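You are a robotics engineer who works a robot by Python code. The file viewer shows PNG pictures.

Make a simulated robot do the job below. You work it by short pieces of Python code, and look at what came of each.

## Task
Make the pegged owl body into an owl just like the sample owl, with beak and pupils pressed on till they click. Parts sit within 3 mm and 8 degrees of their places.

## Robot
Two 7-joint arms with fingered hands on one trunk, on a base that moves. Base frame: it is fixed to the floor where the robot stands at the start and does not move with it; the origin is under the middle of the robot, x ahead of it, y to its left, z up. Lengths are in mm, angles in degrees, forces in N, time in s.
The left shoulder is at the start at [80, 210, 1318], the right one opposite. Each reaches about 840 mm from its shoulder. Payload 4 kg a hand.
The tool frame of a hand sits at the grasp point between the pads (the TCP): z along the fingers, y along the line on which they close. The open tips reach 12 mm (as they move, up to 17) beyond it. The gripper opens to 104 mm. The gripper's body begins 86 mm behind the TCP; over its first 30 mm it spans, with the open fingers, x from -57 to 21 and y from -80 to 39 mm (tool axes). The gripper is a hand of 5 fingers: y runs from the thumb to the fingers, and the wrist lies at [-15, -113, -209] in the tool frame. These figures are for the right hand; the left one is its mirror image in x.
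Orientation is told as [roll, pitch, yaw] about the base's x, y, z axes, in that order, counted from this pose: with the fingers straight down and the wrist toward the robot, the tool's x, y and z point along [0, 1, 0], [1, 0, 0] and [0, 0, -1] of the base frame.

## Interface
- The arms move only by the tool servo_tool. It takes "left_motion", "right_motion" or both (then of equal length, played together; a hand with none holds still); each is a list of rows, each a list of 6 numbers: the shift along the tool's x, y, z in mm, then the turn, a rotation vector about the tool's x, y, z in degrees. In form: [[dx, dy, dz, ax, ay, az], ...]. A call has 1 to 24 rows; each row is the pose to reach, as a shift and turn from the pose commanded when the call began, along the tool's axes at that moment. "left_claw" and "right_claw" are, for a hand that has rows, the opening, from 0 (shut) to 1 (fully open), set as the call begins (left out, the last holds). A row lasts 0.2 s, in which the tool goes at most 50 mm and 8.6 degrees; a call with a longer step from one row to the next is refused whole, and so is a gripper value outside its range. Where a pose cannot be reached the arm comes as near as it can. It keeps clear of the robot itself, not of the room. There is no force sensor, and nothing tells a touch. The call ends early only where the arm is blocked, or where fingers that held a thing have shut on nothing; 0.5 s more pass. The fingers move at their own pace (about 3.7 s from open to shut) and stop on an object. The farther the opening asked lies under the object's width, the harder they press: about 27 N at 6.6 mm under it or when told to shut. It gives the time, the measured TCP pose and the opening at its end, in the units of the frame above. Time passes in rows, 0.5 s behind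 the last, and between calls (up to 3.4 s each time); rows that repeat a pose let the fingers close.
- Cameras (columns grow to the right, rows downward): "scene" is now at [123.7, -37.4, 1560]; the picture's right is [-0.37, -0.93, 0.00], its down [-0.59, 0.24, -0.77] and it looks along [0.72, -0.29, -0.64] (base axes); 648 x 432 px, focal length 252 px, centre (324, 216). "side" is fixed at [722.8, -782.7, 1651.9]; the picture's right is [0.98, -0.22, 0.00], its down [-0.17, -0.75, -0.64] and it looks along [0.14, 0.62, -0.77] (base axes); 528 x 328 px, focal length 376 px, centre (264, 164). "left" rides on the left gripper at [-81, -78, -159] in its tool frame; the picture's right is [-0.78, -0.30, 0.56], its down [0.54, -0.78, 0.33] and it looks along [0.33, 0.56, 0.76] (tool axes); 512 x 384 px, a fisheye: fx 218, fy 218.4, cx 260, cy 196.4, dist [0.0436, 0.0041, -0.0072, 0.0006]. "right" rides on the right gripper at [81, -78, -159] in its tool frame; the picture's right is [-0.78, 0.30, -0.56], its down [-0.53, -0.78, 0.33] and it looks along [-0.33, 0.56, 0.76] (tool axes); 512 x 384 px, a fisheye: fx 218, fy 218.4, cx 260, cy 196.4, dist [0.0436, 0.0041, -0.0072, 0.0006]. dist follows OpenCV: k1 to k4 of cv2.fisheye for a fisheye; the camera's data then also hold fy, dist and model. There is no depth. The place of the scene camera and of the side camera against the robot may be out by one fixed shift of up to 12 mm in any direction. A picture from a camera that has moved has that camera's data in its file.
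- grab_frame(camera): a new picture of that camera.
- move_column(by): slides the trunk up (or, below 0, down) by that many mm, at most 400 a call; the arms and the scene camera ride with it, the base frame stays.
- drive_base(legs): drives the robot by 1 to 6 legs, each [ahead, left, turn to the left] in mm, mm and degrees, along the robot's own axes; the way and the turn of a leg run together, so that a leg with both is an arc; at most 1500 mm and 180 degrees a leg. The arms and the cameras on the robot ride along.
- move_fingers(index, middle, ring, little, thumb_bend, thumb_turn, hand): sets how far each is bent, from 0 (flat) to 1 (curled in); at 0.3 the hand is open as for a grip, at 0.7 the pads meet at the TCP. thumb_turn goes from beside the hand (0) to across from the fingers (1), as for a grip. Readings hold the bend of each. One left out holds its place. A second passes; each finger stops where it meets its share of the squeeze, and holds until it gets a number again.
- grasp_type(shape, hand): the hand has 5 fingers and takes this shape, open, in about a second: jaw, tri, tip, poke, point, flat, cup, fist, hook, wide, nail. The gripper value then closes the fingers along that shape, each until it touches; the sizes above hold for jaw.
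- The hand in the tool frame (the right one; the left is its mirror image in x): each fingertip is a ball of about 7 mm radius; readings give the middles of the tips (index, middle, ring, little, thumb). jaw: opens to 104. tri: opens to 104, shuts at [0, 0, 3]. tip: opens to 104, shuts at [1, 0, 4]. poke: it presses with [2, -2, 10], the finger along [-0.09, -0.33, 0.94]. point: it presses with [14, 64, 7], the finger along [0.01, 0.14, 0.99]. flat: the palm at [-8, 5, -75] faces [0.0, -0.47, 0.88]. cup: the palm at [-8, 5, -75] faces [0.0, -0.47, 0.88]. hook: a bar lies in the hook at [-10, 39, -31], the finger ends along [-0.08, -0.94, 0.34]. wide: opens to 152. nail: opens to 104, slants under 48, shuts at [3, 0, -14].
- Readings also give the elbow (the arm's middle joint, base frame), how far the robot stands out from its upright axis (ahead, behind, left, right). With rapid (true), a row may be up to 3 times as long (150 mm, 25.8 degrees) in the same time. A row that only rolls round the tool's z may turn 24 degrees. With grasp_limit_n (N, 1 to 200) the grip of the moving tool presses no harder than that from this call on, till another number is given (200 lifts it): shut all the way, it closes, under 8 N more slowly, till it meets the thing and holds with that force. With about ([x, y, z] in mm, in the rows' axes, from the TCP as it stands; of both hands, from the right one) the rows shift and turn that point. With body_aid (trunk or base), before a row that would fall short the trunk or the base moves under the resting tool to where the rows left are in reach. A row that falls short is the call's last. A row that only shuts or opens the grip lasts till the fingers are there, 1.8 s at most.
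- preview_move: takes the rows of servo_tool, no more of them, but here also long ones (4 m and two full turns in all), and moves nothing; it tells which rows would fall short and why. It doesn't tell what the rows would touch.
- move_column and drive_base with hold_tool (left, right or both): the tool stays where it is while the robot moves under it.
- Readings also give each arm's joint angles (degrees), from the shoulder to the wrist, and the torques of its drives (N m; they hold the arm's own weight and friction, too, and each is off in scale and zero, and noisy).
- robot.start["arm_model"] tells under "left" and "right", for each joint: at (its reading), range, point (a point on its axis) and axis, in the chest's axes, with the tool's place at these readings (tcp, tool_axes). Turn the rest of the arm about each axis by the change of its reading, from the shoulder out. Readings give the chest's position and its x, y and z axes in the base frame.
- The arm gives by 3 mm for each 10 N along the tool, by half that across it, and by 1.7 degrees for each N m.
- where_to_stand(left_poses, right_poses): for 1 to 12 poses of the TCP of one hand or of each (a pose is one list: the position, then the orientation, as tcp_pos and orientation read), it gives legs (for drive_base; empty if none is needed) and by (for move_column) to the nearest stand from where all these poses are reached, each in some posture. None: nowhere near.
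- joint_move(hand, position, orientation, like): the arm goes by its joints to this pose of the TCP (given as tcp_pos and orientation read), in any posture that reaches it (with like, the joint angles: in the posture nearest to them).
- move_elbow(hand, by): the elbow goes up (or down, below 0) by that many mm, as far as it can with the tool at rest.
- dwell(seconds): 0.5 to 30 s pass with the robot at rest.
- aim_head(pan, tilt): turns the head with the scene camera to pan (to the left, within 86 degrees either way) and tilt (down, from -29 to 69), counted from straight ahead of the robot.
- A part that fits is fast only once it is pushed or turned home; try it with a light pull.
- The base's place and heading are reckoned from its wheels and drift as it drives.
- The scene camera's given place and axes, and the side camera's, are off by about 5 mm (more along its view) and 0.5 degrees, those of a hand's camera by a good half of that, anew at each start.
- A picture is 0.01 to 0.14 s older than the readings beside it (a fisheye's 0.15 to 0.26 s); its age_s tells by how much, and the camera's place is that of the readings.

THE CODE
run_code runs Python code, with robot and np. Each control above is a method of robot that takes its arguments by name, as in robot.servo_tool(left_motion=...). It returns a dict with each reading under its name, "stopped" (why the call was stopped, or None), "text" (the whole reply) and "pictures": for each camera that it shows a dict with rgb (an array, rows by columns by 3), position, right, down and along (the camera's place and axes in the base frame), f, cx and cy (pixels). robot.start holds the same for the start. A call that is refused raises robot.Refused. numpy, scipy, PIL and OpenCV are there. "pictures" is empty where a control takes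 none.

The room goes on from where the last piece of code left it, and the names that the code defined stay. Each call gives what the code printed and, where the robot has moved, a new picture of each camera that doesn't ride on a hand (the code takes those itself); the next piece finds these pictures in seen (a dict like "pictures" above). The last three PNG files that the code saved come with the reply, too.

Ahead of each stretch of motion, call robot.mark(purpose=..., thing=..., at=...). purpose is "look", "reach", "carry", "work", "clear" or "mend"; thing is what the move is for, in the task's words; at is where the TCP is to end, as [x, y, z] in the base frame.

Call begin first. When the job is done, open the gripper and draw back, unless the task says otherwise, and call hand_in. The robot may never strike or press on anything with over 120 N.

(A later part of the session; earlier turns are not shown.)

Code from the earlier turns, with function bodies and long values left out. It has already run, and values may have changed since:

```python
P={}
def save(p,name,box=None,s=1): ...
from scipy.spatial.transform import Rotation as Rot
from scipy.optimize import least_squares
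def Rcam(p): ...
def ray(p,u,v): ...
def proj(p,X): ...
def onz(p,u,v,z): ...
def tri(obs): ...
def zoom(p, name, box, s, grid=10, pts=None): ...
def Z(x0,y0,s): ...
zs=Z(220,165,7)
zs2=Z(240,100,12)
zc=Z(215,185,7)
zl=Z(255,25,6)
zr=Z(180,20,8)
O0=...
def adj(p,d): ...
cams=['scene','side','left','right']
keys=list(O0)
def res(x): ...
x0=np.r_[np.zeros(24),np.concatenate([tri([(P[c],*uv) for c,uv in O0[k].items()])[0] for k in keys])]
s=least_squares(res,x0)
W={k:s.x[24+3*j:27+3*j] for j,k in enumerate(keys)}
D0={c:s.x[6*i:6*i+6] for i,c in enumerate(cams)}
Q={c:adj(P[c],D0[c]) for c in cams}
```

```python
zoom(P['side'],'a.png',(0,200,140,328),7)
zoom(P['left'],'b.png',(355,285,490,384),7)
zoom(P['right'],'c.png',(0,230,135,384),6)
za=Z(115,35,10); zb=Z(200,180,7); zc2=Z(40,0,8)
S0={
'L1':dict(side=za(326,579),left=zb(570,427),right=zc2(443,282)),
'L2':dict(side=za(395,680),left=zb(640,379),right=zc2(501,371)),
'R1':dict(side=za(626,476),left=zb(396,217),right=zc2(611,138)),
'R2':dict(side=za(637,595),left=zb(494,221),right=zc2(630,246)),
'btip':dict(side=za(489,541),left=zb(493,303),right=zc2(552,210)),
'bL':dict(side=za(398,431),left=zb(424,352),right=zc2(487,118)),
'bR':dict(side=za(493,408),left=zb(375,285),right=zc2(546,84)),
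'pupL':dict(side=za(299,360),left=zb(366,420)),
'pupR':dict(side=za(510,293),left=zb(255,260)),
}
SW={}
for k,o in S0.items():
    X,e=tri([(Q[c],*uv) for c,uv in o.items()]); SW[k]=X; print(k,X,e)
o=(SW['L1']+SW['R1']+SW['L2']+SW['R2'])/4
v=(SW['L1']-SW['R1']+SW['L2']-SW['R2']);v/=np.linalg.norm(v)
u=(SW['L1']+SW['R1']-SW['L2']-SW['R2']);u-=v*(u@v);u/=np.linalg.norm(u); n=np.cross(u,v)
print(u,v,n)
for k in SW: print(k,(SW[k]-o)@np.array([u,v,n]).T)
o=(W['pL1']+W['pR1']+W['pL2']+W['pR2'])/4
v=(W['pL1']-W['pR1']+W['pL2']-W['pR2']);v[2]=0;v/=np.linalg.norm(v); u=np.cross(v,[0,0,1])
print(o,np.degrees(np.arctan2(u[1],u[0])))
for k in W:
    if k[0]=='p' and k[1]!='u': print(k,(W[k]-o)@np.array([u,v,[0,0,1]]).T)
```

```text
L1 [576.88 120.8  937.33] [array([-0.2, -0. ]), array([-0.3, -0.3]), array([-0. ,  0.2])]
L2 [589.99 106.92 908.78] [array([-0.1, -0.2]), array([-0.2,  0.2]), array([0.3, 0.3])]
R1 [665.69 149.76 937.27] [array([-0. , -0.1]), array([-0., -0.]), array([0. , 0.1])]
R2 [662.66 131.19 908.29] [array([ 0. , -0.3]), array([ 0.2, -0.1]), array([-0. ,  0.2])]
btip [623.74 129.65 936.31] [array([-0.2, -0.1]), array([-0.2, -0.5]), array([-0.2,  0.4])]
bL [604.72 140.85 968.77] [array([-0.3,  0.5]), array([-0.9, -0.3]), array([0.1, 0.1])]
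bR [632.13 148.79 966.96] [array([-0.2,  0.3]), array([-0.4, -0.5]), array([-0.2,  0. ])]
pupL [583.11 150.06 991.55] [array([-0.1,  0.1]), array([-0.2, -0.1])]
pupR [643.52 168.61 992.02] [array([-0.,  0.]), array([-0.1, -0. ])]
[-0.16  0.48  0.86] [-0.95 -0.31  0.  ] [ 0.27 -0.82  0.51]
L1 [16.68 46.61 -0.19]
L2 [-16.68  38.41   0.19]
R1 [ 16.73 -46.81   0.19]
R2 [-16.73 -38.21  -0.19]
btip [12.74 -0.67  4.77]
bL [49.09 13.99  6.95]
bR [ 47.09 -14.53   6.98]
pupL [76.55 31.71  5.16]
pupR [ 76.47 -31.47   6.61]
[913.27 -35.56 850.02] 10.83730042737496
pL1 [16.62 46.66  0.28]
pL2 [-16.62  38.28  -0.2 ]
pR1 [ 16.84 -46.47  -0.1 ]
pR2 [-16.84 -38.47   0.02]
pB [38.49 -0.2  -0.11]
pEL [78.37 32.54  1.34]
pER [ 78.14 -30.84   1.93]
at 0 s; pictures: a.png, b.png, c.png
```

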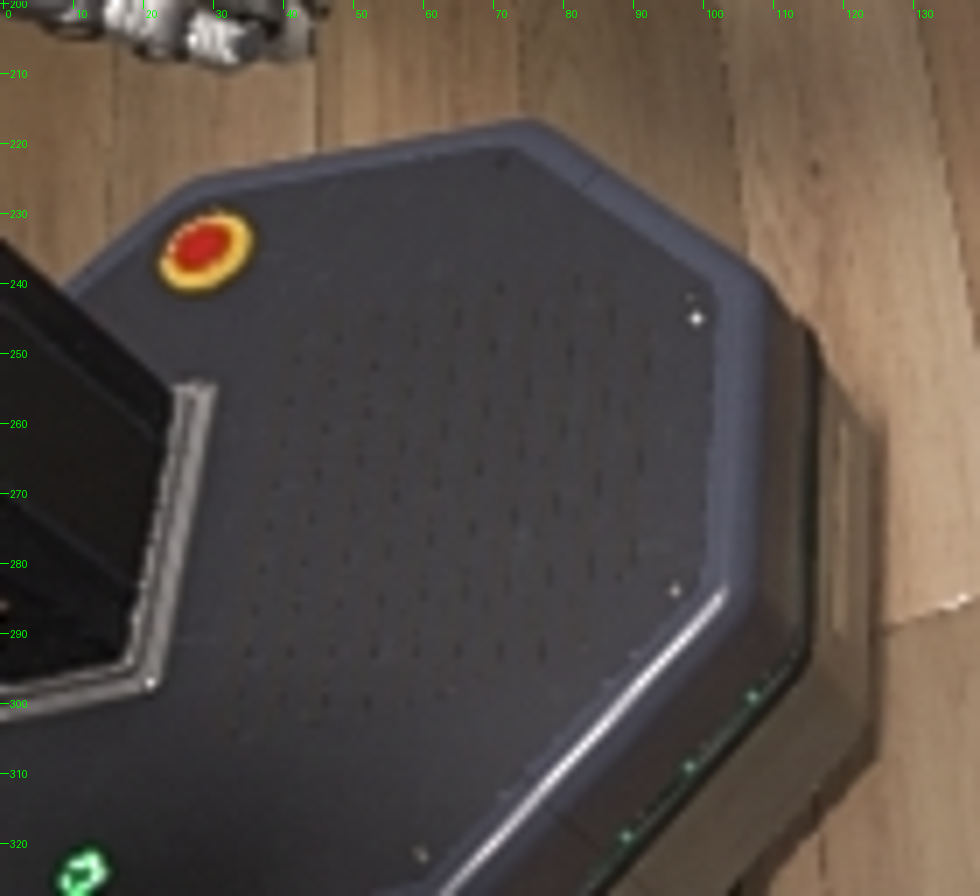

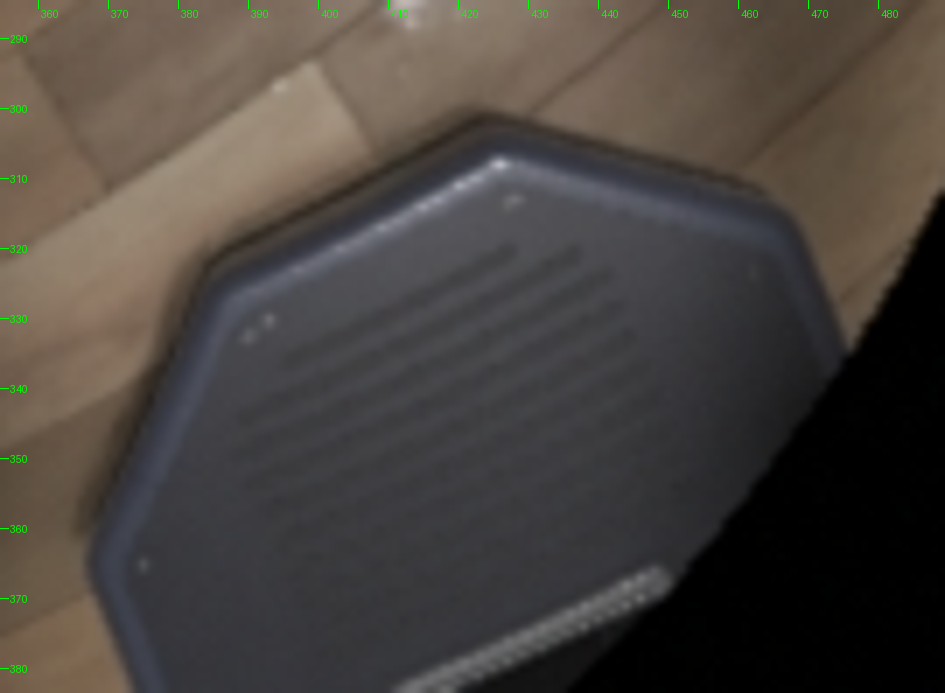

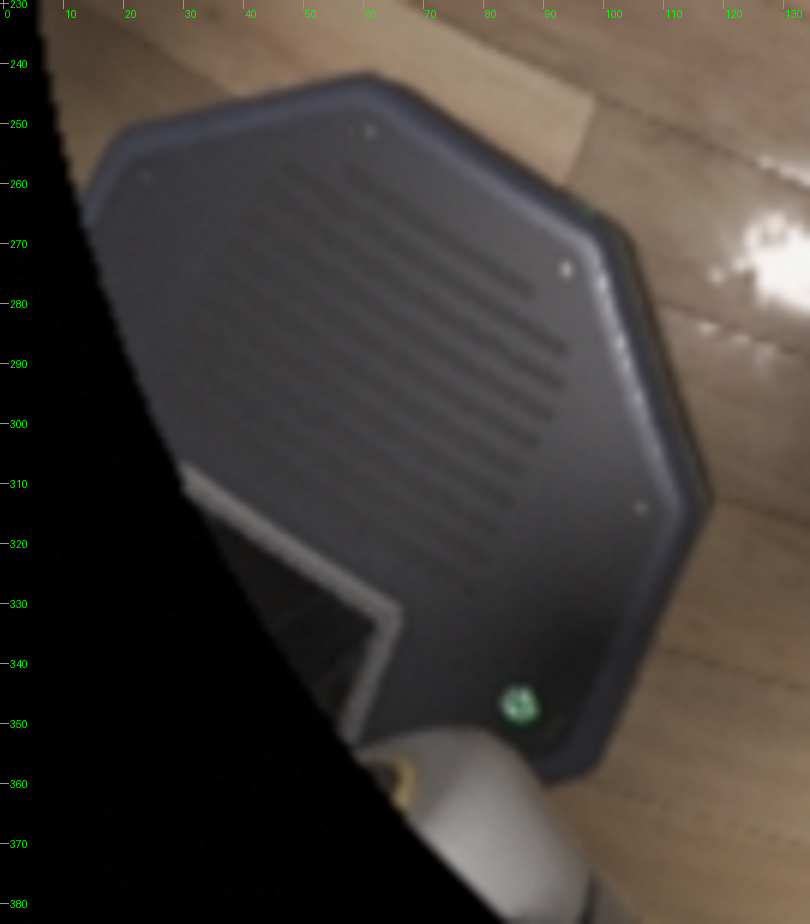

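```python
za=Z(0,200,7); zb=Z(355,285,7); zc2=Z(0,230,6)
X,e=tri([(Q['side'],*za(697,318)),(Q['left'],*zb(249,336)),(Q['right'],*zc2(370,131))]);print(X,e)
X,e=tri([(Q['side'],*za(675,590)),(Q['left'],*zb(514,200)),(Q['right'],*zc2(566,269))]);print(X,e)
for q in [(822,355),(812,660)]: print(onz(Q['side'],*za(*q),X[2]-70))
for q in [(880,440),(872,755)]: print(onz(Q['side'],*za(*q),20))
for q in [(100,357),(445,508)]: print('shelf foot',onz(Q['right'],q[0]/2,q[1]/2,0))
print('leg',onz(Q['scene'],772/2,680/2,0))
AM=robot.start['arm_model']
def rotm(a,t):
    K=np.array([[0,-a[2],a[1]],[a[2],0,-a[0]],[-a[1],a[0],0]]); return np.eye(3)+np.sin(t)*K+(1-np.cos(t))*K@K
MM={h:dict(at=np.array(m['at']),pt=np.array(m['point']),ax=np.array(m['axis'])/np.linalg.norm(m['axis'],axis=1)[:,None],tcp=np.array(m['tcp']),R=np.array(m['tool_axes']).T,rg=np.array(m['range'])) for h,m in AM.items()}
def fk(h,q):
    m=MM[h];R=np.eye(3);t=np.zeros(3);pts=[];axs=[]
    for i in range(7):
        pts.append(R@m['pt'][i]+t);axs.append(R@m['ax'][i])
        Ri=rotm(m['ax'][i],np.radians(q[i]-m['at'][i])); t=t+R@(m['pt'][i]-Ri@m['pt'][i]);R=R@Ri
    return R@m['tcp']+t,R@m['R'],np.array(pts),np.array(axs)
R0=np.array([[0,1,0],[1,0,0],[0,0,-1.]]).T
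def Rori(o): return Rot.from_euler('xyz',o,degrees=True).as_matrix()@R0
def oriR(R): return Rot.from_matrix(R@R0.T).as_euler('xyz',degrees=True)
def ik(h,p,R,q0,it=60):
    m=MM[h];q=np.array(q0,float);mid=m['rg'].mean(1);half=(m['rg'][:,1]-m['rg'][:,0])/2
    for i in range(it):
        pp,RR,pts,axs=fk(h,q)
        e=np.r_[p-pp,Rot.from_matrix(R@RR.T).as_rotvec()*300]
        J=np.r_[np.cross(axs,pp-pts).T,axs.T*300]
        Ji=J.T@np.linalg.inv(J@J.T+100*np.eye(6))
        g=-((q-mid)/half)**5*0.1 if i<it-8 else np.zeros(7)
        dq=np.degrees(Ji@e+(np.eye(7)-Ji@J)@g); dq*=min(1,15/max(abs(dq).max(),1e-9))
        q=np.clip(q+dq,m['rg'][:,0],m['rg'][:,1])
    return q,np.linalg.norm(e),pts
p,R,pts,axs=fk('right',MM['right']['at'])
print(np.linalg.norm(pts[3]-pts[1]),np.linalg.norm(pts[5]-pts[3]))
for j4 in [2,10,20,30,40,60]:
    q=MM['right']['at'].copy();q[3]=j4;p,R,pts,axs=fk('right',q);print(j4,np.linalg.norm(pts[5]-pts[1]))
```

```text
[205.86  90.32 202.86] [array([ 0.5, -0.1]), array([ 0.7, -0.9]), array([-1.3,  0.2])]
[208.   -91.09 222.9 ] [array([-0.1, -0. ]), array([-0.2,  0.5]), array([ 0.6, -0.1])]
[262.75  77.68 152.9 ]
[ 262.15 -116.94  152.9 ]
[260.66  83.1   20.  ]
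[ 258.49 -125.82   20.  ]
shelf foot [471.37 435.74   0.  ]
shelf foot [ 640.96 -653.      0.  ]
leg [ 620.84 -660.14    0.  ]
300.677917380043 300.6636160229568
2 599.2184470957587
10 594.2370268609109
20 583.9432585031676
30 569.2053293616843
40 550.1354039768779
60 499.6119636215672
at 0 s; pictures: none, as the robot has not moved
```

```python
nT=np.array([np.cos(np.radians(8)),np.sin(np.radians(8))]);tT=np.array([-nT[1],nT[0]])
poses={'eyeA':(936,-242,836,20),'eyeB':(954,-324,836,20),'eyeL':(984,11,862,20),'eyeR':(996,-51,862,10),
'wA':(823,-329,836,-65),'wR':(921,-77,862,87),'wB+':(946,-426,836,108),'wL+':(905,6,862,115),'wB-':(946,-426,836,-72),'wL-':(905,6,862,-65),
'bk':(845,-435,836,68),'bkP':(951,-28,865,-79),'bk2':(845,-435,836,-112),'bkP2':(951,-28,865,101),'pA':(792,-261,836,10),'pB':(877,-501,836,0)}
def Rz(a): return Rot.from_euler('z',a,degrees=True).as_matrix()
def teststand(n,t,hd,dz):
    c=np.r_[n*nT+t*tT,1318+dz];print('stand',c,hd)
    for k,(x,y,z,yaw) in poses.items():
        p=Rz(hd).T@(np.array([x,y,z])-c); q=MM['right']['at'].copy()
        p0=MM['right']['tcp']
        for f in np.linspace(.2,1,5):
            q,e,pts=ik('right',p0+(p-p0)*f,Rori([0,0,(yaw-hd)*f]),q,25)
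        print(k,np.round(q),round(e,1),'elbow',np.round(Rz(hd)@pts[3]+c),'d',round(np.linalg.norm(pts[5]-pts[1])))
teststand(215,-260,53,-100)
print(robot.where_to_stand(right_poses=[[x,y,z,0,0,w] for k,(x,y,z,w) in poses.items() if k in ['eyeB','eyeL','eyeR','wA','wR','wB-','wL-','bk','bkP','pA','pB']])['text'])
```

```text
stand [ 249.09 -227.55 1218.  ] 53
eyeA [ 34.  24.  26.  86.   7. -75. -28.] 0.0 elbow [ 558. -249.  936.] d 410
eyeB [ 45.  29.  29.  80.  10. -77. -42.] 0.0 elbow [ 591. -264.  948.] d 435
eyeL [ 15.  46.  15.  56. -15. -64.   6.] 0.0 elbow [ 618. -163.  995.] d 510
eyeR [ 17.  43.  18.  62. -19. -66.  10.] 0.0 elbow [ 613. -176.  985.] d 494
wA [ 18.  11.  27. 101. -40. -96.  63.] 0.0 elbow [ 489. -262.  920.] d 350
wR [ 42.  43.  -1.  60.  36. -91. -70.] 0.0 elbow [ 649. -255.  985.] d 500
wB+ [  75.   78.  -25.    2.   52.  -96. -137.] 89.2 elbow [ 728. -407. 1138.] d 599
wL+ [ 35.  58. -13.  34.  48. -91. -89.] 0.0 elbow [ 697. -221. 1044.] d 562
wB- [ 33.  38.  40.  70. -54. -78.  54.] 0.0 elbow [ 623. -221.  974.] d 468
wL- [ -2.  62.  35.  31. -67. -96. 101.] 0.0 elbow [ 600.  -74. 1063.] d 567
bk [  81.   34.   13.   70.   31. -111.  -97.] 0.0 elbow [ 598. -358.  958.] d 469
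bkP [ 15.  77.  35.   2. -68. -94. 123.] 42.1 elbow [ 682. -103. 1138.] d 599
bk2 [ 27.  37.  50.  76. -66. -98.  83.] 0.0 elbow [ 609. -202.  972.] d 447
bkP2 [ 38.  59.  -6.  32.  42. -87. -84.] 0.0 elbow [ 703. -230. 1048.] d 566
pA [ 23.  -8.  28. 117.   8. -73.  -7.] 0.0 elbow [ 408. -312.  923.] d 280
pB [ 58.  28.  44.  86.   9. -81. -50.] 0.0 elbow [ 592. -290.  947.] d 413
legs: [[225.0, -150.0, 0.0], [0.0, 0.0, 60.0]]
by: -200.0
at 0 s; pictures: scene, side
```

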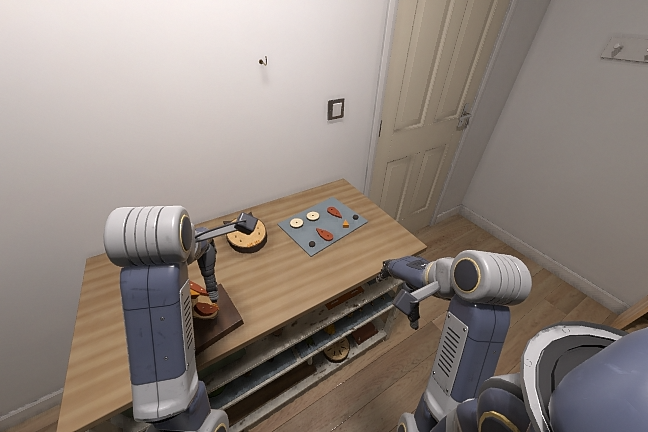

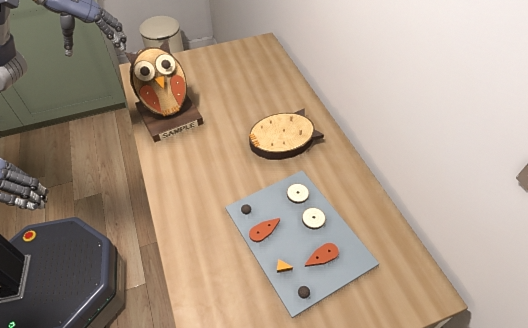

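```python
teststand(213,-210,53,-130)
CMD={h:(np.array(robot.start[h+'_tcp_pos'],float),Rori(robot.start[h+'_orientation'])) for h in ['left','right']}
LAST=robot.start
def show(r,h='right'):
    print('t',r['time'],'stopped',r['stopped'],'| tcp',r[h+'_tcp_pos'],r[h+'_orientation'],'w',r[h+'_gripper_width'],'| cmd',CMD[h][0],oriR(CMD[h][1]))
    print('  tips',r[h+'_fingertips'],'bend',r[h+'_bend'])
    print('  q',r[h+'_joint angles'],'tau',r[h+'_joint torques'],'elbow',r[h+'_elbow'],'chest',r['chest position'])
def torows(h,path):
    p0,Rc=CMD[h]
    return [[float(v) for v in np.r_[Rc.T@(np.array(p)-p0),Rot.from_matrix(Rc.T@R).as_rotvec(degrees=True)]] for p,R in path]
def play(path,h='right',claw=None,quiet=False,**kw):
    global LAST
    for i in range(0,len(path),24):
        seg=path[i:i+24]; a={h+'_motion':torows(h,seg)}
        if claw is not None and i==0: a[h+'_claw']=float(claw)
        r=robot.servo_tool(**a,**kw); CMD[h]=(np.array(seg[-1][0],float),seg[-1][1]); LAST=r
        if r['stopped']: print(r['text']); break
    if not quiet: show(r,h)
    return r
def line(p0,Ra,p1,Rb,step=40,ang=8,n=None):
    p0=np.array(p0,float);p1=np.array(p1,float);rv=Rot.from_matrix(Rb@Ra.T).as_rotvec()
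    if n is None: n=max(1,int(np.ceil(np.linalg.norm(p1-p0)/step)),int(np.ceil(np.degrees(np.linalg.norm(rv))/ang)))
    return [(p0+(p1-p0)*k/n,Rot.from_rotvec(rv*k/n).as_matrix()@Ra) for k in range(1,n+1)]
robot.mark(purpose='clear',thing='left hand, away from the sample owl',at=[350,290,1130])
r=play(line(*CMD['left'],[350,290,1130],CMD['left'][1]),'left')
print(r['text'], r['pictures'].keys())
```

```text
stand [ 240.15 -178.31 1188.  ] 53
eyeA [ 42.  28.  26.  86.   9. -81. -35.] 0.0 elbow [ 577. -210.  916.] d 410
eyeB [ 54.  35.  28.  77.  11. -83. -47.] 0.0 elbow [ 612. -235.  933.] d 445
eyeL [ 19.  45.  16.  64. -11. -70.  -1.] 0.0 elbow [ 615. -127.  963.] d 488
eyeR [ 22.  43.  20.  68. -15. -72.   2.] 0.0 elbow [ 614. -138.  956.] d 475
wA [ 22.  15.  35. 104. -41. -94.  50.] 0.0 elbow [ 503. -199.  895.] d 340
wR [ 51.  45.  -7.  62.  42. -97. -70.] 0.0 elbow [ 653. -237.  963.] d 493
wB+ [  74.   88.  -34.    2.   58.  -98. -146.] 201.0 elbow [ 730. -358. 1160.] d 599
wL+ [ 44.  58. -21.  41.  55. -97. -87.] 0.0 elbow [ 697. -210. 1014.] d 548
wB- [ 40.  44.  42.  69. -55. -76.  45.] 0.0 elbow [ 643. -184.  962.] d 472
wL- [ -4.  58.  40.  47. -71. -98.  88.] 0.0 elbow [ 578.  -28. 1018.] d 533
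bk [  93.   42.    1.   62.   38. -112.  -96.] 0.0 elbow [ 598. -361.  953.] d 494
bkP [  9.  68.  42.  27. -74. -99. 103.] 0.0 elbow [ 641.  -43. 1063.] d 574
bk2 [ 33.  44.  53.  75. -71. -94.  74.] 0.0 elbow [ 636. -159.  964.] d 451
bkP2 [ 46.  60. -12.  37.  47. -93. -83.] 0.0 elbow [ 702. -215. 1021.] d 556
pA [ 31.  -0.  35. 118.  14. -83. -20.] 0.0 elbow [ 433. -238.  888.] d 275
pB [ 68.  37.  41.  79.   6. -86. -54.] 0.0 elbow [ 621. -273.  940.] d 437
t 2.8 stopped None | tcp [348.7, 291.2, 1130.2] [0.1, 0.1, 0.0] w 103.8 | cmd [ 350.  290. 1130.] [0.  0.1 0. ]
  tips [[-6.3, 57.9, 3.0], [10.3, 58.9, 4.8], [28.1, 60.8, 0.0], [43.3, 56.7, -19.3], [0.0, -59.2, 2.0]] bend [0.3, 0.3, 0.3, 0.3, 0.3, 0.97]
  q [-32.5, 72.2, 74.5, 137.1, -48.0, -115.5, -84.5] tau [1.86, 8.36, -2.19, 1.3, 0.83, -0.15, -0.08] elbow [306.5, 43.0, 1223.5] chest [3.0, 0.1, 1317.7]
time: 2.8
left_tcp_pos: [348.7, 291.2, 1130.2]
left_orientation: [0.1, 0.1, 0.0]
left_gripper_width: 103.8
left_shape: jaw
left_bend: [0.3, 0.3, 0.3, 0.3, 0.3, 0.97]
left_fingertips: [[-6.3, 57.9, 3.0], [10.3, 58.9, 4.8], [28.1, 60.8, 0.0], [43.3, 56.7, -19.3], [0.0, -59.2, 2.0]]
left_joint angles: [-32.5, 72.2, 74.5, 137.1, -48.0, -115.5, -84.5]
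left_joint torques: [1.86, 8.36, -2.19, 1.3, 0.83, -0.15, -0.08]
left_elbow: [306.5, 43.0, 1223.5]
right_tcp_pos: [345.4, -295.3, 1073.5]
right_orientation: [0.0, 0.1, 0.0]
right_gripper_width: 103.8
right_shape: jaw
right_bend: [0.3, 0.3, 0.3, 0.3, 0.3, 0.97]
right_fingertips: [[6.3, 58.5, 3.3], [-11.5, 59.1, 3.8], [-27.9, 59.2, -0.7], [-42.6, 57.1, -18.8], [-0.7, -59.4, 2.0]]
right_joint angles: [14.9, 11.3, 20.0, 137.1, 18.5, -115.4, -22.7]
right_joint torques: [-0.15, 5.03, -0.47, 3.32, 0.25, 0.84, 0.08]
right_elbow: [119.1, -213.5, 1019.5]
left joints allow a turn about the tool's z of: [90.0, -240.0]
trunk travel left (down, up): [-693.0, 147.0]
robot x, y, heading: [-2.4, -1.4, -0.3]
stands out: [425.0, 270.0, 353.0, 357.0]
chest position: [3.0, 0.1, 1317.7]
chest axes: [[1.0, 0.0, -0.0019], [0.0, 1.0, 0.0004], [0.0019, -0.0004, 1.0]]
head pan, tilt: [-21.8, 39.4] dict_keys([])
at 3 s; pictures: scene, side
```

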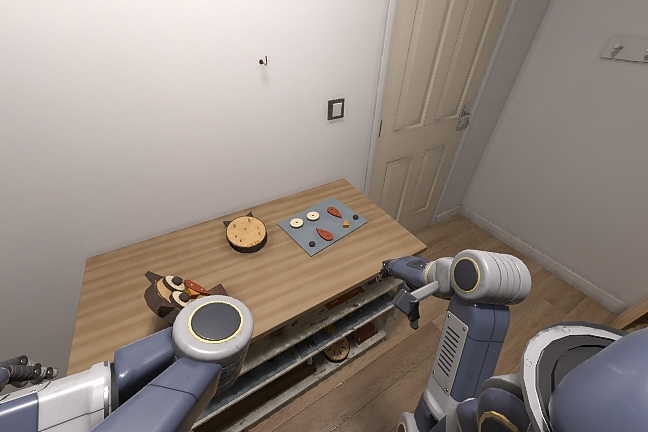

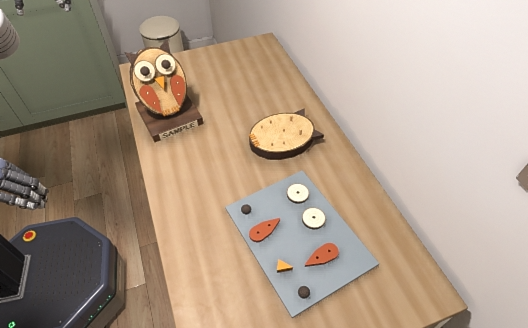

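```python
P['scene1']=seen['scene']; P['side1']=seen['side']
th=np.radians(53.3); d=Rz(0.3)[:2,:2]@(np.array([238,-180])-[-2.4,-1.4])
V=np.array([[np.sin(th),-(1-np.cos(th))],[1-np.cos(th),np.sin(th)]])/th
al=np.linalg.solve(V,d);print(al)
robot.mark(purpose='reach',thing='owl parts on the mat',at=[681,-83,1073])
r=robot.drive_base(legs=[[float(al[0]),float(al[1]),53.3]]);LAST=r
print(r['text'])
```

```text
[ 141.19 -276.61]
time: 6.1
left_tcp_pos: [228.6, 268.4, 1130.3]
left_orientation: [0.1, 0.2, 51.8]
left_gripper_width: 103.8
left_shape: jaw
left_bend: [0.3, 0.3, 0.3, 0.3, 0.3, 0.97]
left_fingertips: [[-6.3, 57.9, 3.0], [10.3, 58.9, 4.8], [28.1, 60.8, 0.0], [43.3, 56.7, -19.3], [0.0, -59.2, 2.0]]
left_joint angles: [-32.5, 72.2, 74.5, 137.1, -48.0, -115.5, -84.4]
left_joint torques: [1.82, 8.53, -2.34, 1.34, 0.7, -0.13, -0.13]
left_elbow: [399.2, 84.6, 1223.4]
right_tcp_pos: [686.5, -95.5, 1073.4]
right_orientation: [0.1, 0.2, 52.0]
right_gripper_width: 103.8
right_shape: jaw
right_bend: [0.3, 0.3, 0.3, 0.3, 0.3, 0.97]
right_fingertips: [[6.3, 58.5, 3.3], [-11.5, 59.1, 3.8], [-27.9, 59.2, -0.7], [-42.6, 57.1, -18.8], [-0.7, -59.4, 2.0]]
right_joint angles: [14.9, 11.3, 20.0, 137.1, 18.5, -115.4, -22.7]
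right_joint torques: [-0.05, 4.95, -0.4, 3.61, 0.34, 0.73, 0.06]
right_elbow: [485.4, -221.7, 1017.7]
trunk travel left (down, up): [-693.0, 147.0]
robot x, y, heading: [240.3, -183.1, 52.2]
stands out: [425.0, 270.0, 353.0, 358.0]
chest position: [242.5, -183.4, 1318.4]
chest axes: [[0.6165, 0.7874, -0.0023], [-0.7874, 0.6165, 0.0008], [0.002, 0.0013, 1.0]]
head pan, tilt: [-21.8, 39.4]
at 6 s; pictures: scene, side
```

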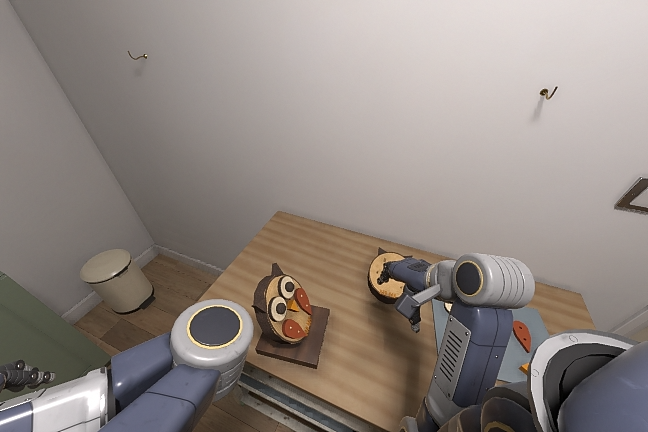

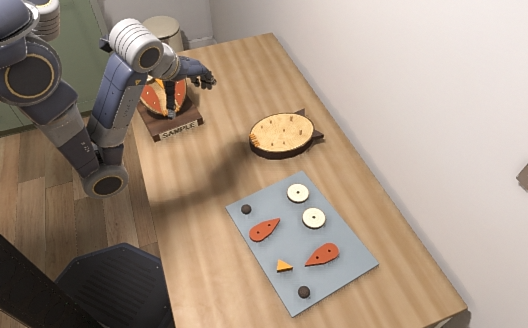

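```python
SH={}
def snap(name,cams=('right','side'),n=4):
    out={}
    for c in cams:
        rs=[robot.grab_frame(camera=c) for i in range(n)]
        p=dict(rs[-1]['pictures'][c]); p['rgb']=np.mean([np.asarray(x['pictures'][c]['rgb'],float) for x in rs],0); out[c]=p
    r=rs[-1]; out['r']={k:v for k,v in r.items() if k!='pictures'}
    SH[name]=out; return out
s=snap('s1',('right','side','scene','left'))
print(s['r'])
save(s['right'],'a.png',None,2)
robot.mark(purpose='reach',thing='owl parts on the mat',at=[686,-95,953])
r=robot.move_column(by=-120);LAST=r;print(r['text'])
s=snap('s2',('right','side','scene','left'))
save(s['right'],'b.png',None,2)
```

```text
{'stopped': None, 'text': 'taken', 'taken': ''}
time: 8.1
left_tcp_pos: [227.3, 269.2, 1010.9]
left_orientation: [0.0, 0.1, 51.8]
left_gripper_width: 103.8
left_shape: jaw
left_bend: [0.3, 0.3, 0.3, 0.3, 0.3, 0.97]
left_fingertips: [[-6.3, 57.9, 3.0], [10.3, 58.9, 4.8], [28.1, 60.8, 0.0], [43.3, 56.7, -19.3], [0.0, -59.2, 2.0]]
left_joint angles: [-32.5, 72.2, 74.3, 137.1, -48.0, -115.6, -84.3]
left_joint torques: [1.0, 8.22, -2.2, 1.43, 0.83, 0.03, -0.07]
left_elbow: [400.9, 86.7, 1099.2]
right_tcp_pos: [684.5, -95.7, 954.1]
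right_orientation: [0.1, 0.1, 52.0]
right_gripper_width: 103.8
right_shape: jaw
right_bend: [0.3, 0.3, 0.3, 0.3, 0.3, 0.97]
right_fingertips: [[6.3, 58.5, 3.3], [-11.5, 59.1, 3.8], [-27.9, 59.2, -0.7], [-42.6, 57.1, -18.8], [-0.7, -59.4, 2.0]]
right_joint angles: [15.1, 11.4, 19.7, 137.2, 18.5, -115.5, -22.6]
right_joint torques: [-0.45, 4.53, -0.34, 2.95, 0.29, 0.95, 0.03]
right_elbow: [485.8, -219.6, 899.2]
trunk travel left (down, up): [-573.0, 267.0]
robot x, y, heading: [240.4, -183.1, 52.2]
stands out: [424.0, 270.0, 353.0, 357.0]
chest position: [243.2, -184.2, 1197.5]
chest axes: [[0.6164, 0.7874, -0.0018], [-0.7874, 0.6164, 0.0004], [0.0014, 0.0012, 1.0]]
head pan, tilt: [-21.8, 39.4]
at 8 s; pictures: scene, side, a.png, b.png
```

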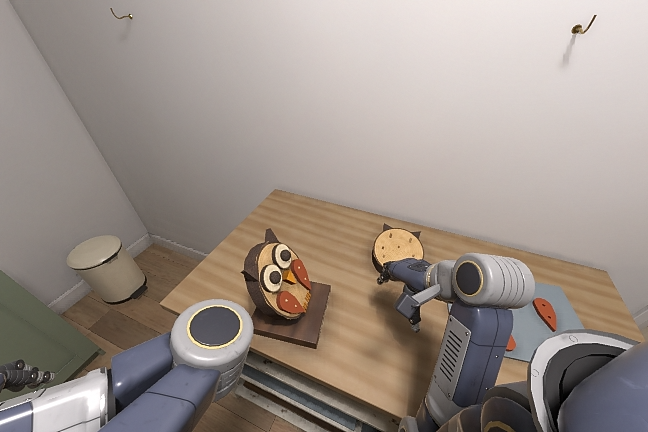

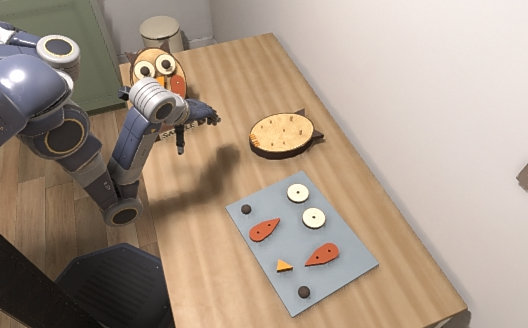

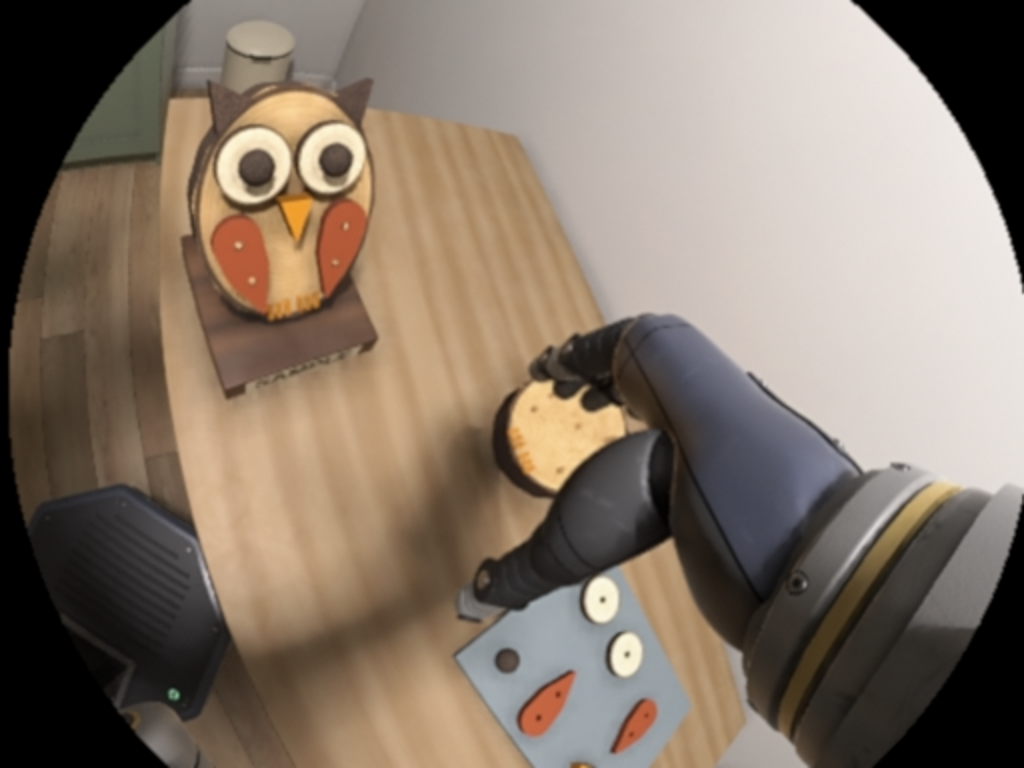

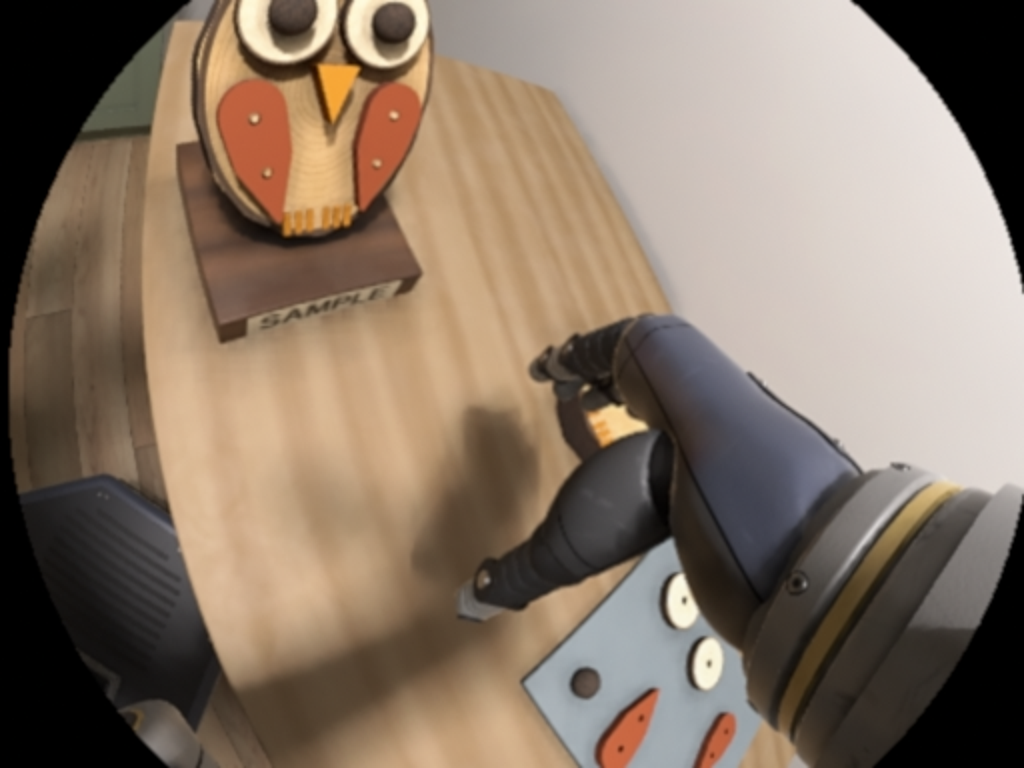

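```python
def snap(name,cams=('right','side'),n=4):
    out={}
    for c in cams:
        rs=[robot.grab_frame(camera=c) for i in range(n)]
        p=dict(rs[-1]['pictures'][c]); p['rgb']=np.mean([np.asarray(x['pictures'][c]['rgb'],float) for x in rs],0); out[c]=p
    out['r']={k:v for k,v in LAST.items() if k!='pictures'}
    SH[name]=out; return out
a=robot.grab_frame(camera='right')['pictures']['right'];b=robot.grab_frame(camera='right')['pictures']['right']
print(np.abs(a['rgb'].astype(float)-b['rgb']).mean(),a['position'],b['position'],SH['s2']['right']['position'],a['along'],SH['s2']['right']['along'])
zoom(SH['s1']['right'],'a.png',(85,30,200,170),8)
zoom(SH['s2']['right'],'b.png',(90,0,225,125),8)
zoom(SH['s2']['scene'],'c.png',(230,220,340,335),9)
```

```text
6.525536431206597 [ 573.4 -108.  1113.1] [ 573.4 -108.  1113.1] [ 573.4 -108.  1113.1] [ 0.6   0.23 -0.76] [ 0.6   0.23 -0.76]
at 8 s; pictures: a.png, b.png, c.png
```

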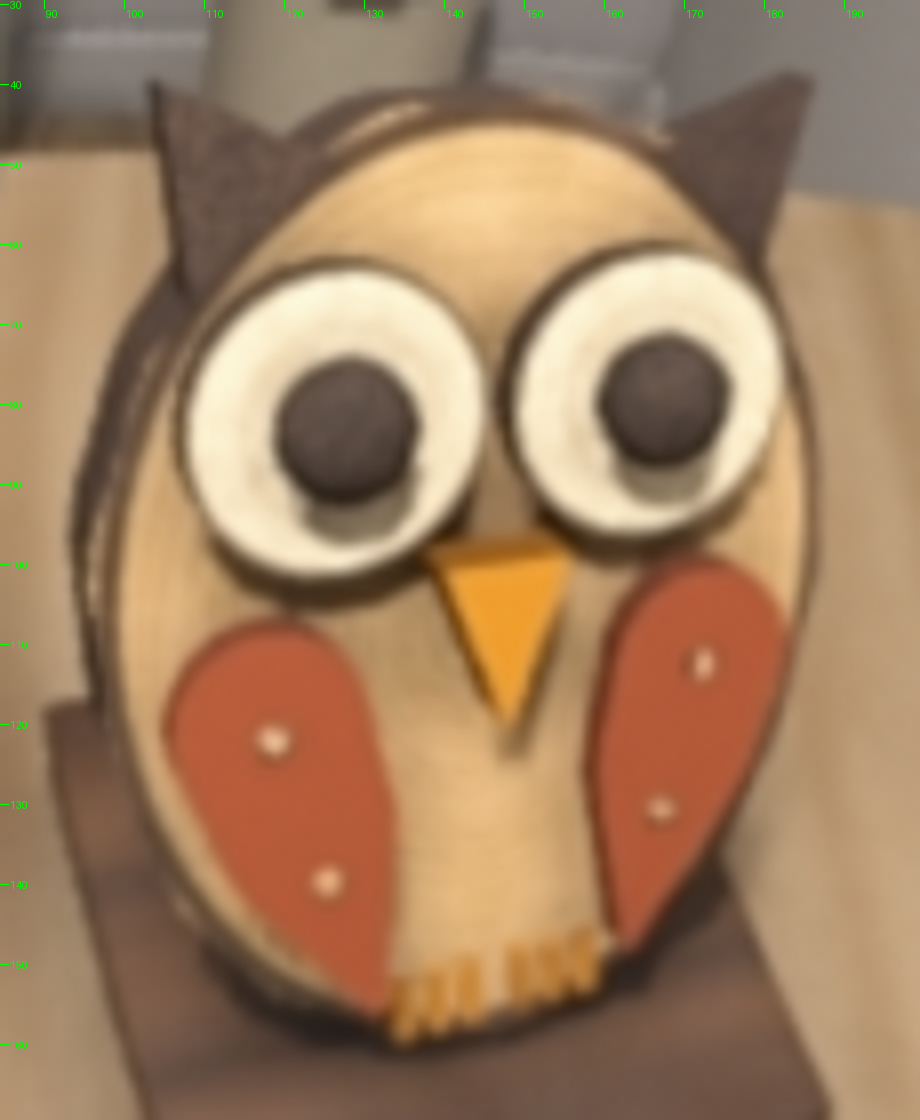

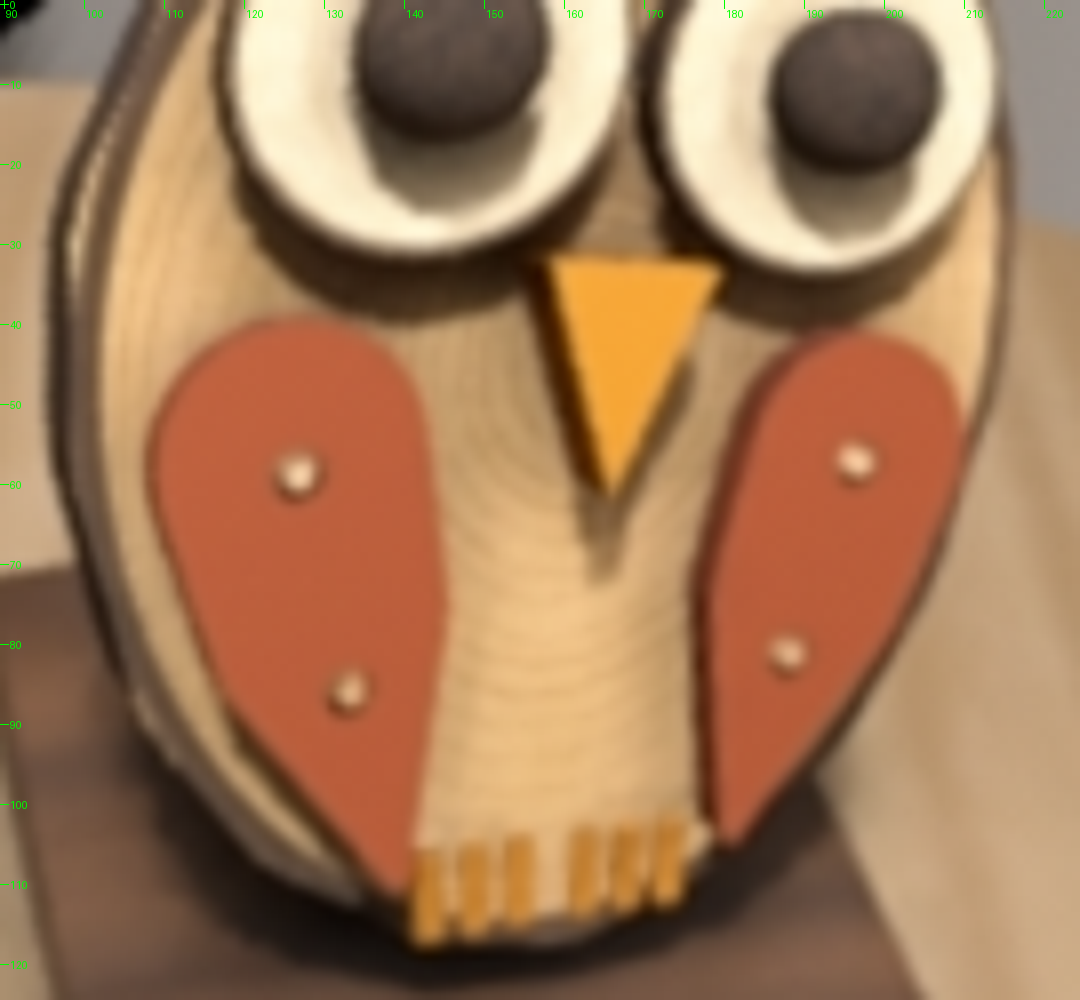

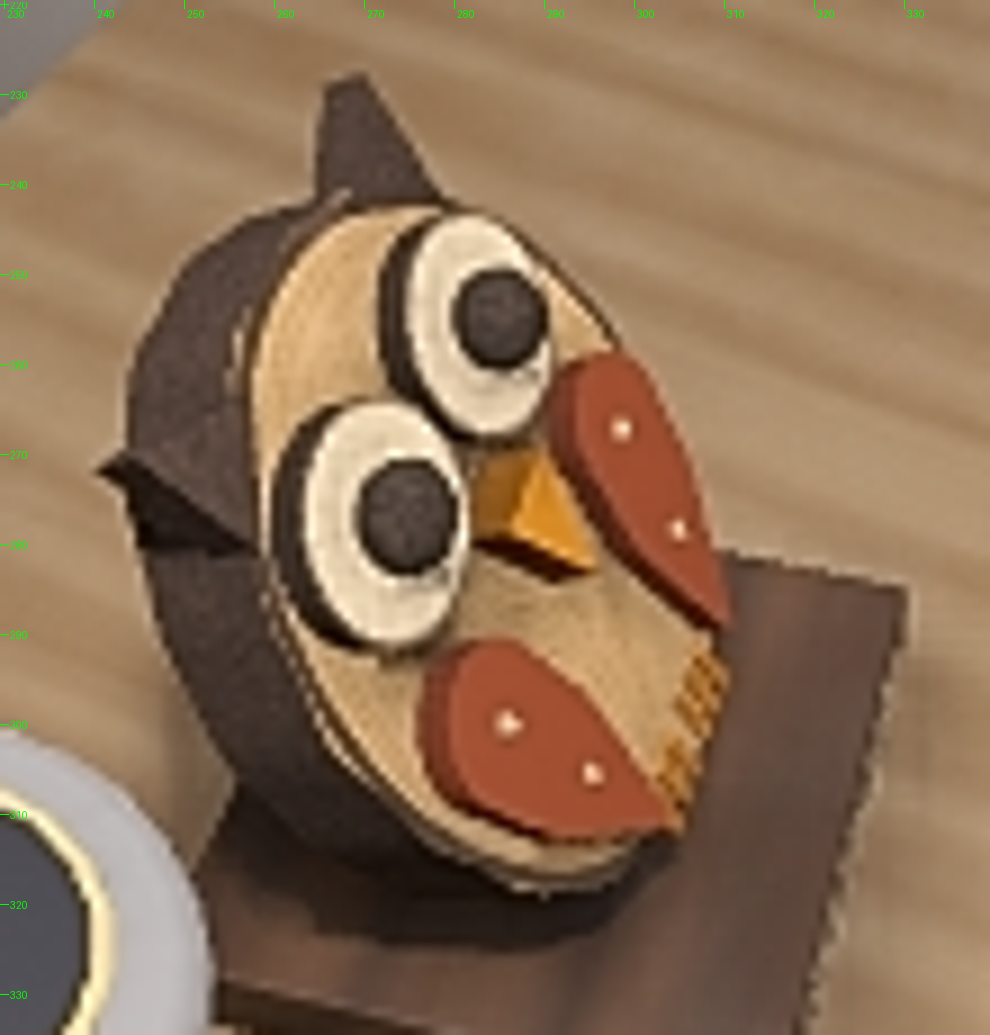

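```python
from scipy import ndimage as ndi
def gray(p): return np.asarray(p['rgb'],float)@[.5,.35,.15]
def blob(p,uv,sign=-1,win=3,sig=1.2):
    g=gray(p); L=-sign*ndi.gaussian_laplace(g,sig)
    u,v=int(round(uv[0])),int(round(uv[1])); sub=L[v-win:v+win+1,u-win:u+win+1]
    j,i=np.unravel_index(sub.argmax(),sub.shape); u+=i-win; v+=j-win
    xs=np.linspace(-1,1,41);X,Y=np.meshgrid(xs,xs)
    val=ndi.map_coordinates(L[v-6:v+7,u-6:u+7],[Y+6,X+6],order=3);k=val.argmax()
    return (u+X.flat[k],v+Y.flat[k])
# shots: name -> (cam, picture, pre-drive frame?)
SHOT={'sc0':('scene',P['scene'],1),'side':('side',SH['s1']['side'],1),'l0':('left',P['left'],1),'r0':('right',P['right'],1),
      'r1':('right',SH['s1']['right'],0),'r2':('right',SH['s2']['right'],0),'sc2':('scene',SH['s2']['scene'],0),'sc1':('scene',SH['s1']['scene'],0)}
nm=dict(scene='sc0',side='side',left='l0',right='r0')
OBS={}
for k,o in O0.items():
    if k in ['pEL','pER']: continue
    for c,uv in o.items():
        if k[0] in 'ew': uv=blob(P[c],uv,-1,1,1.0)
        OBS[(nm[c],k)]=(uv,0.15 if k[0] in 'ew' else 0.4)
for k,o in S0.items():
    for c,uv in o.items():
        if k[0] in 'LR': uv=blob(P[c],uv,1,1,1.0)
        OBS[(nm[c],'S'+k)]=(uv,0.25 if k[0] in 'LR' else 0.45)
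z=Z(85,30,8)
for k,q in dict(L1=(274,741),L2=(328,882),R1=(704,664),R2=(661,809),btip=(510,738),bL=(434,572),bR=(576,556),pupL=(347,431),pupR=(665,399)).items():
    OBS[('r1','S'+k)]=(blob(SH['s1']['right'],z(*q),1,1,1.4),.25) if k[0] in 'LR' else (z(*q),.45)
z=Z(90,0,8)
for k,q in dict(L1=(298,472),L2=(349,691),R1=(856,461),R2=(787,653),btip=(611,500),bL=(545,255),bR=(728,266),pupR=(857,93)).items():
    OBS[('r2','S'+k)]=(blob(SH['s2']['right'],z(*q),1,1,1.8),.3) if k[0] in 'LR' else (z(*q),.45)
z=Z(230,220,9)
for k,q in dict(L1=(509,723),L2=(593,772),R1=(622,428),R2=(679,528),btip=(602,572),bL=(508,523),bR=(543,447),pupL=(409,517),pupR=(501,318)).items():
    OBS[('sc2','S'+k)]=(blob(SH['s2']['scene'],z(*q),1,1,1.1),.25) if k[0] in 'LR' else (z(*q),.45)
z=Z(0,0,2)
for k,q in dict(eyeA=(603,600),eyeB=(627,654),wA1=(538,717),wA2=(558,694),wB1=(644,716),wB2=(629,735)).items():
    OBS[('r1',k)]=(blob(SH['s1']['right'],z(*q),-1,1,1.2),.15)
for k,q in dict(eyeA=(684,600),eyeB=(709,663),wA1=(621,748),wA2=(641,718),wB1=(725,731),wB2=(712,756)).items():
    OBS[('r2',k)]=(blob(SH['s2']['right'],z(*q),-1,1,1.2),.15)
CAL={c:D0[c].copy() for c in cams}; ODO=np.zeros(3); NZ={}; PT={}
def camof(c,p,pre=0,nz=None,cal=None,odo=None):
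    cal=CAL[c] if cal is None else cal; odo=ODO if odo is None else odo
    q=adj(p,cal if nz is None else cal+nz); q['cx']=p['cx']-PP[c];q['cy']=p['cy']-PP[c]
    if pre:
        R=Rz(odo[2]);c0=np.array([900,-200,0.]);q['position']=R@(q['position']-c0)+c0+[odo[0],odo[1],0]
        for k in ['right','down','along']: q[k]=R@q[k]
    return q
PP=dict(scene=.5,side=.5,left=.5,right=.5)
def bundle(verbose=True):
    global ODO
    shots=list(SHOT); cnt={}
    for (s_,k) in OBS: cnt[k]=cnt.get(k,0)+1
    ks=[k for k in cnt if cnt[k]>1]; ki={k:i for i,k in enumerate(ks)}
    for k in ks:
        if k not in PT: PT[k]=tri([(camof(*SHOT[s_]),*OBS[(s_,kk)][0]) for (s_,kk) in OBS if kk==k])[0]
    per={s_:[(ki[k],*OBS[(s2,k)][0],OBS[(s2,k)][1]) for (s2,k) in OBS if s2==s_ and k in ki] for s_ in shots}
    per={s_:np.array(v) for s_,v in per.items() if v}; shots=list(per)
    n0=27+6*len(shots)
    def res(x,det=False):
        r=[x[24:27]/[15,15,1.5]];X=x[n0:].reshape(-1,3);out={}
        for i,c in enumerate(cams): r.append(x[6*i:6*i+6]/(np.array([8,8,8,.5,.5,.5]) if i<2 else np.array([2,2,2.5,.25,.25,.25])))
        for j,s_ in enumerate(shots):
            c,p,pre=SHOT[s_];i=cams.index(c);nz=x[27+6*j:33+6*j]
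            r.append(nz/np.array([.3,.3,.3,.05,.05,.05]))
            q=camof(c,p,pre,nz,x[6*i:6*i+6],x[24:27]);a=per[s_]
            e=proj(q,X[a[:,0].astype(int)])-a[:,1:3]; r.append((e/a[:,3:4]).ravel()); out[s_]=[(ks[int(k)],ee) for k,ee,sg in zip(a[:,0],e,a[:,3]) if np.abs(ee).max()>2.5*sg]
        return out if det else np.concatenate(r)
    x0=np.r_[np.concatenate([CAL[c] for c in cams]),ODO,np.concatenate([NZ.get(s_,np.zeros(6)) for s_ in shots]),np.concatenate([PT[k] for k in ks])]
    s=least_squares(res,x0,loss='soft_l1',f_scale=2,x_scale='jac',max_nfev=25);x=s.x
    for i,c in enumerate(cams): CAL[c]=x[6*i:6*i+6].copy()
    ODO=x[24:27].copy()
    for j,s_ in enumerate(shots): NZ[s_]=x[27+6*j:33+6*j].copy()
    for k in ks: PT[k]=x[n0+3*ki[k]:n0+3*ki[k]+3].copy()
    sd=np.sqrt(np.diag(np.linalg.inv(s.jac.T@s.jac)))
    print('cost',round(s.cost,1),'dof',len(s.fun)-len(x),'odo',ODO,'right',CAL['right'],'+-',sd[18:24])
    print({k:v for k,v in res(x,True).items() if v})
    if verbose:
        for k in ks: print(k,PT[k],'+-',sd[n0+3*ki[k]:n0+3*ki[k]+3])
def cam(s_): return camof(*SHOT[s_],NZ.get(s_))
bundle()
def layout(pre):
    a=[PT[pre+k] for k in ['L1','L2','R1','R2']];o=np.mean(a,0);v=a[0]+a[1]-a[2]-a[3];v/=np.linalg.norm(v)
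    u=a[0]+a[2]-a[1]-a[3];u-=v*(u@v);u/=np.linalg.norm(u);return o,np.array([u,v,np.cross(u,v)]).T
o,R=layout('S')
for k in PT:
    if k[0]=='S': print(k,(PT[k]-o)@R)
```

```text
cost 92.0 dof 189 odo [ -1.82 -10.44  -0.85] right [-0.85  1.55 -0.05  0.18 -0.33  0.17] +- [1.67 1.71 1.75 0.11 0.14 0.14]
{'sc0': [('wB2', array([-0.78,  1.21]))], 'r0': [('wB2', array([-1.19, -0.23]))]}
eyeA [ 925.76 -253.03  834.88] +- [2.36 2.26 2.61]
eyeB [ 942.62 -334.99  835.1 ] +- [2.48 2.44 2.67]
wA1 [ 797.41 -344.87  835.74] +- [2.2  2.27 2.55]
wA2 [ 828.83 -331.31  835.75] +- [2.23 2.27 2.56]
wB1 [ 949.47 -430.7   835.83] +- [2.62 2.69 2.75]
wB2 [ 916.79 -441.03  836.27] +- [2.56 2.67 2.72]
pupA [ 783.41 -269.73  830.51] +- [2.27 2.19 2.73]
pupB [ 863.98 -508.89  830.42] +- [2.68 2.85 3.01]
m1 [ 732.14 -245.92  822.88] +- [2.18 2.1  2.71]
m2 [ 960.53 -176.61  824.45] +- [2.67 2.36 2.85]
m3 [1054.62 -482.82  824.2 ] +- [3.18 3.09 3.21]
m4 [ 824.96 -552.49  823.09] +- [2.7  2.96 3.15]
beaktip [ 854.43 -452.33  842.5 ] +- [2.57 2.7  2.96]
beak1 [ 826.39 -426.52  843.26] +- [2.54 2.62 2.91]
beak2 [ 817.75 -450.43  840.85] +- [2.53 2.66 2.93]
pL1 [914.6   -0.32 855.01] +- [2.55 2.24 2.69]
pL2 [883.67 -14.15 854.58] +- [2.45 2.18 2.67]
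pR1 [930.87 -90.96 854.43] +- [2.55 2.24 2.69]
pR2 [896.69 -88.91 854.62] +- [2.45 2.18 2.67]
pB [943.96 -42.17 854.4 ] +- [2.63 2.32 2.73]
SL1 [575.98 111.82 941.42] +- [1.76 1.94 2.21]
SL2 [588.61  98.6  912.66] +- [1.78 1.94 2.3 ]
SR1 [664.33 138.6  941.39] +- [1.86 2.04 2.22]
SR2 [660.87 120.28 913.  ] +- [1.86 2.01 2.3 ]
Sbtip [622.91 118.36 939.62] +- [1.83 2.13 2.35]
SbL [603.68 129.98 972.28] +- [1.79 2.08 2.2 ]
SbR [630.83 137.82 971.43] +- [1.83 2.12 2.21]
SpupL [583.15 139.94 996.11] +- [1.82 2.24 2.42]
SpupR [642.93 157.66 996.06] +- [1.84 2.2  2.16]
SL1 [16.54 46.05  0.1 ]
SL2 [-16.54  37.83  -0.1 ]
SR1 [ 16.42 -46.27  -0.1 ]
SR2 [-16.42 -37.61   0.1 ]
Sbtip [11.27 -0.77  5.48]
SbL [47.92 14.23  7.31]
SbR [ 46.96 -14.03   7.15]
SpupL [76.31 30.96  5.79]
SpupR [ 76.02 -31.39   5.98]
at 8 s; pictures: none, as the robot has not moved
```

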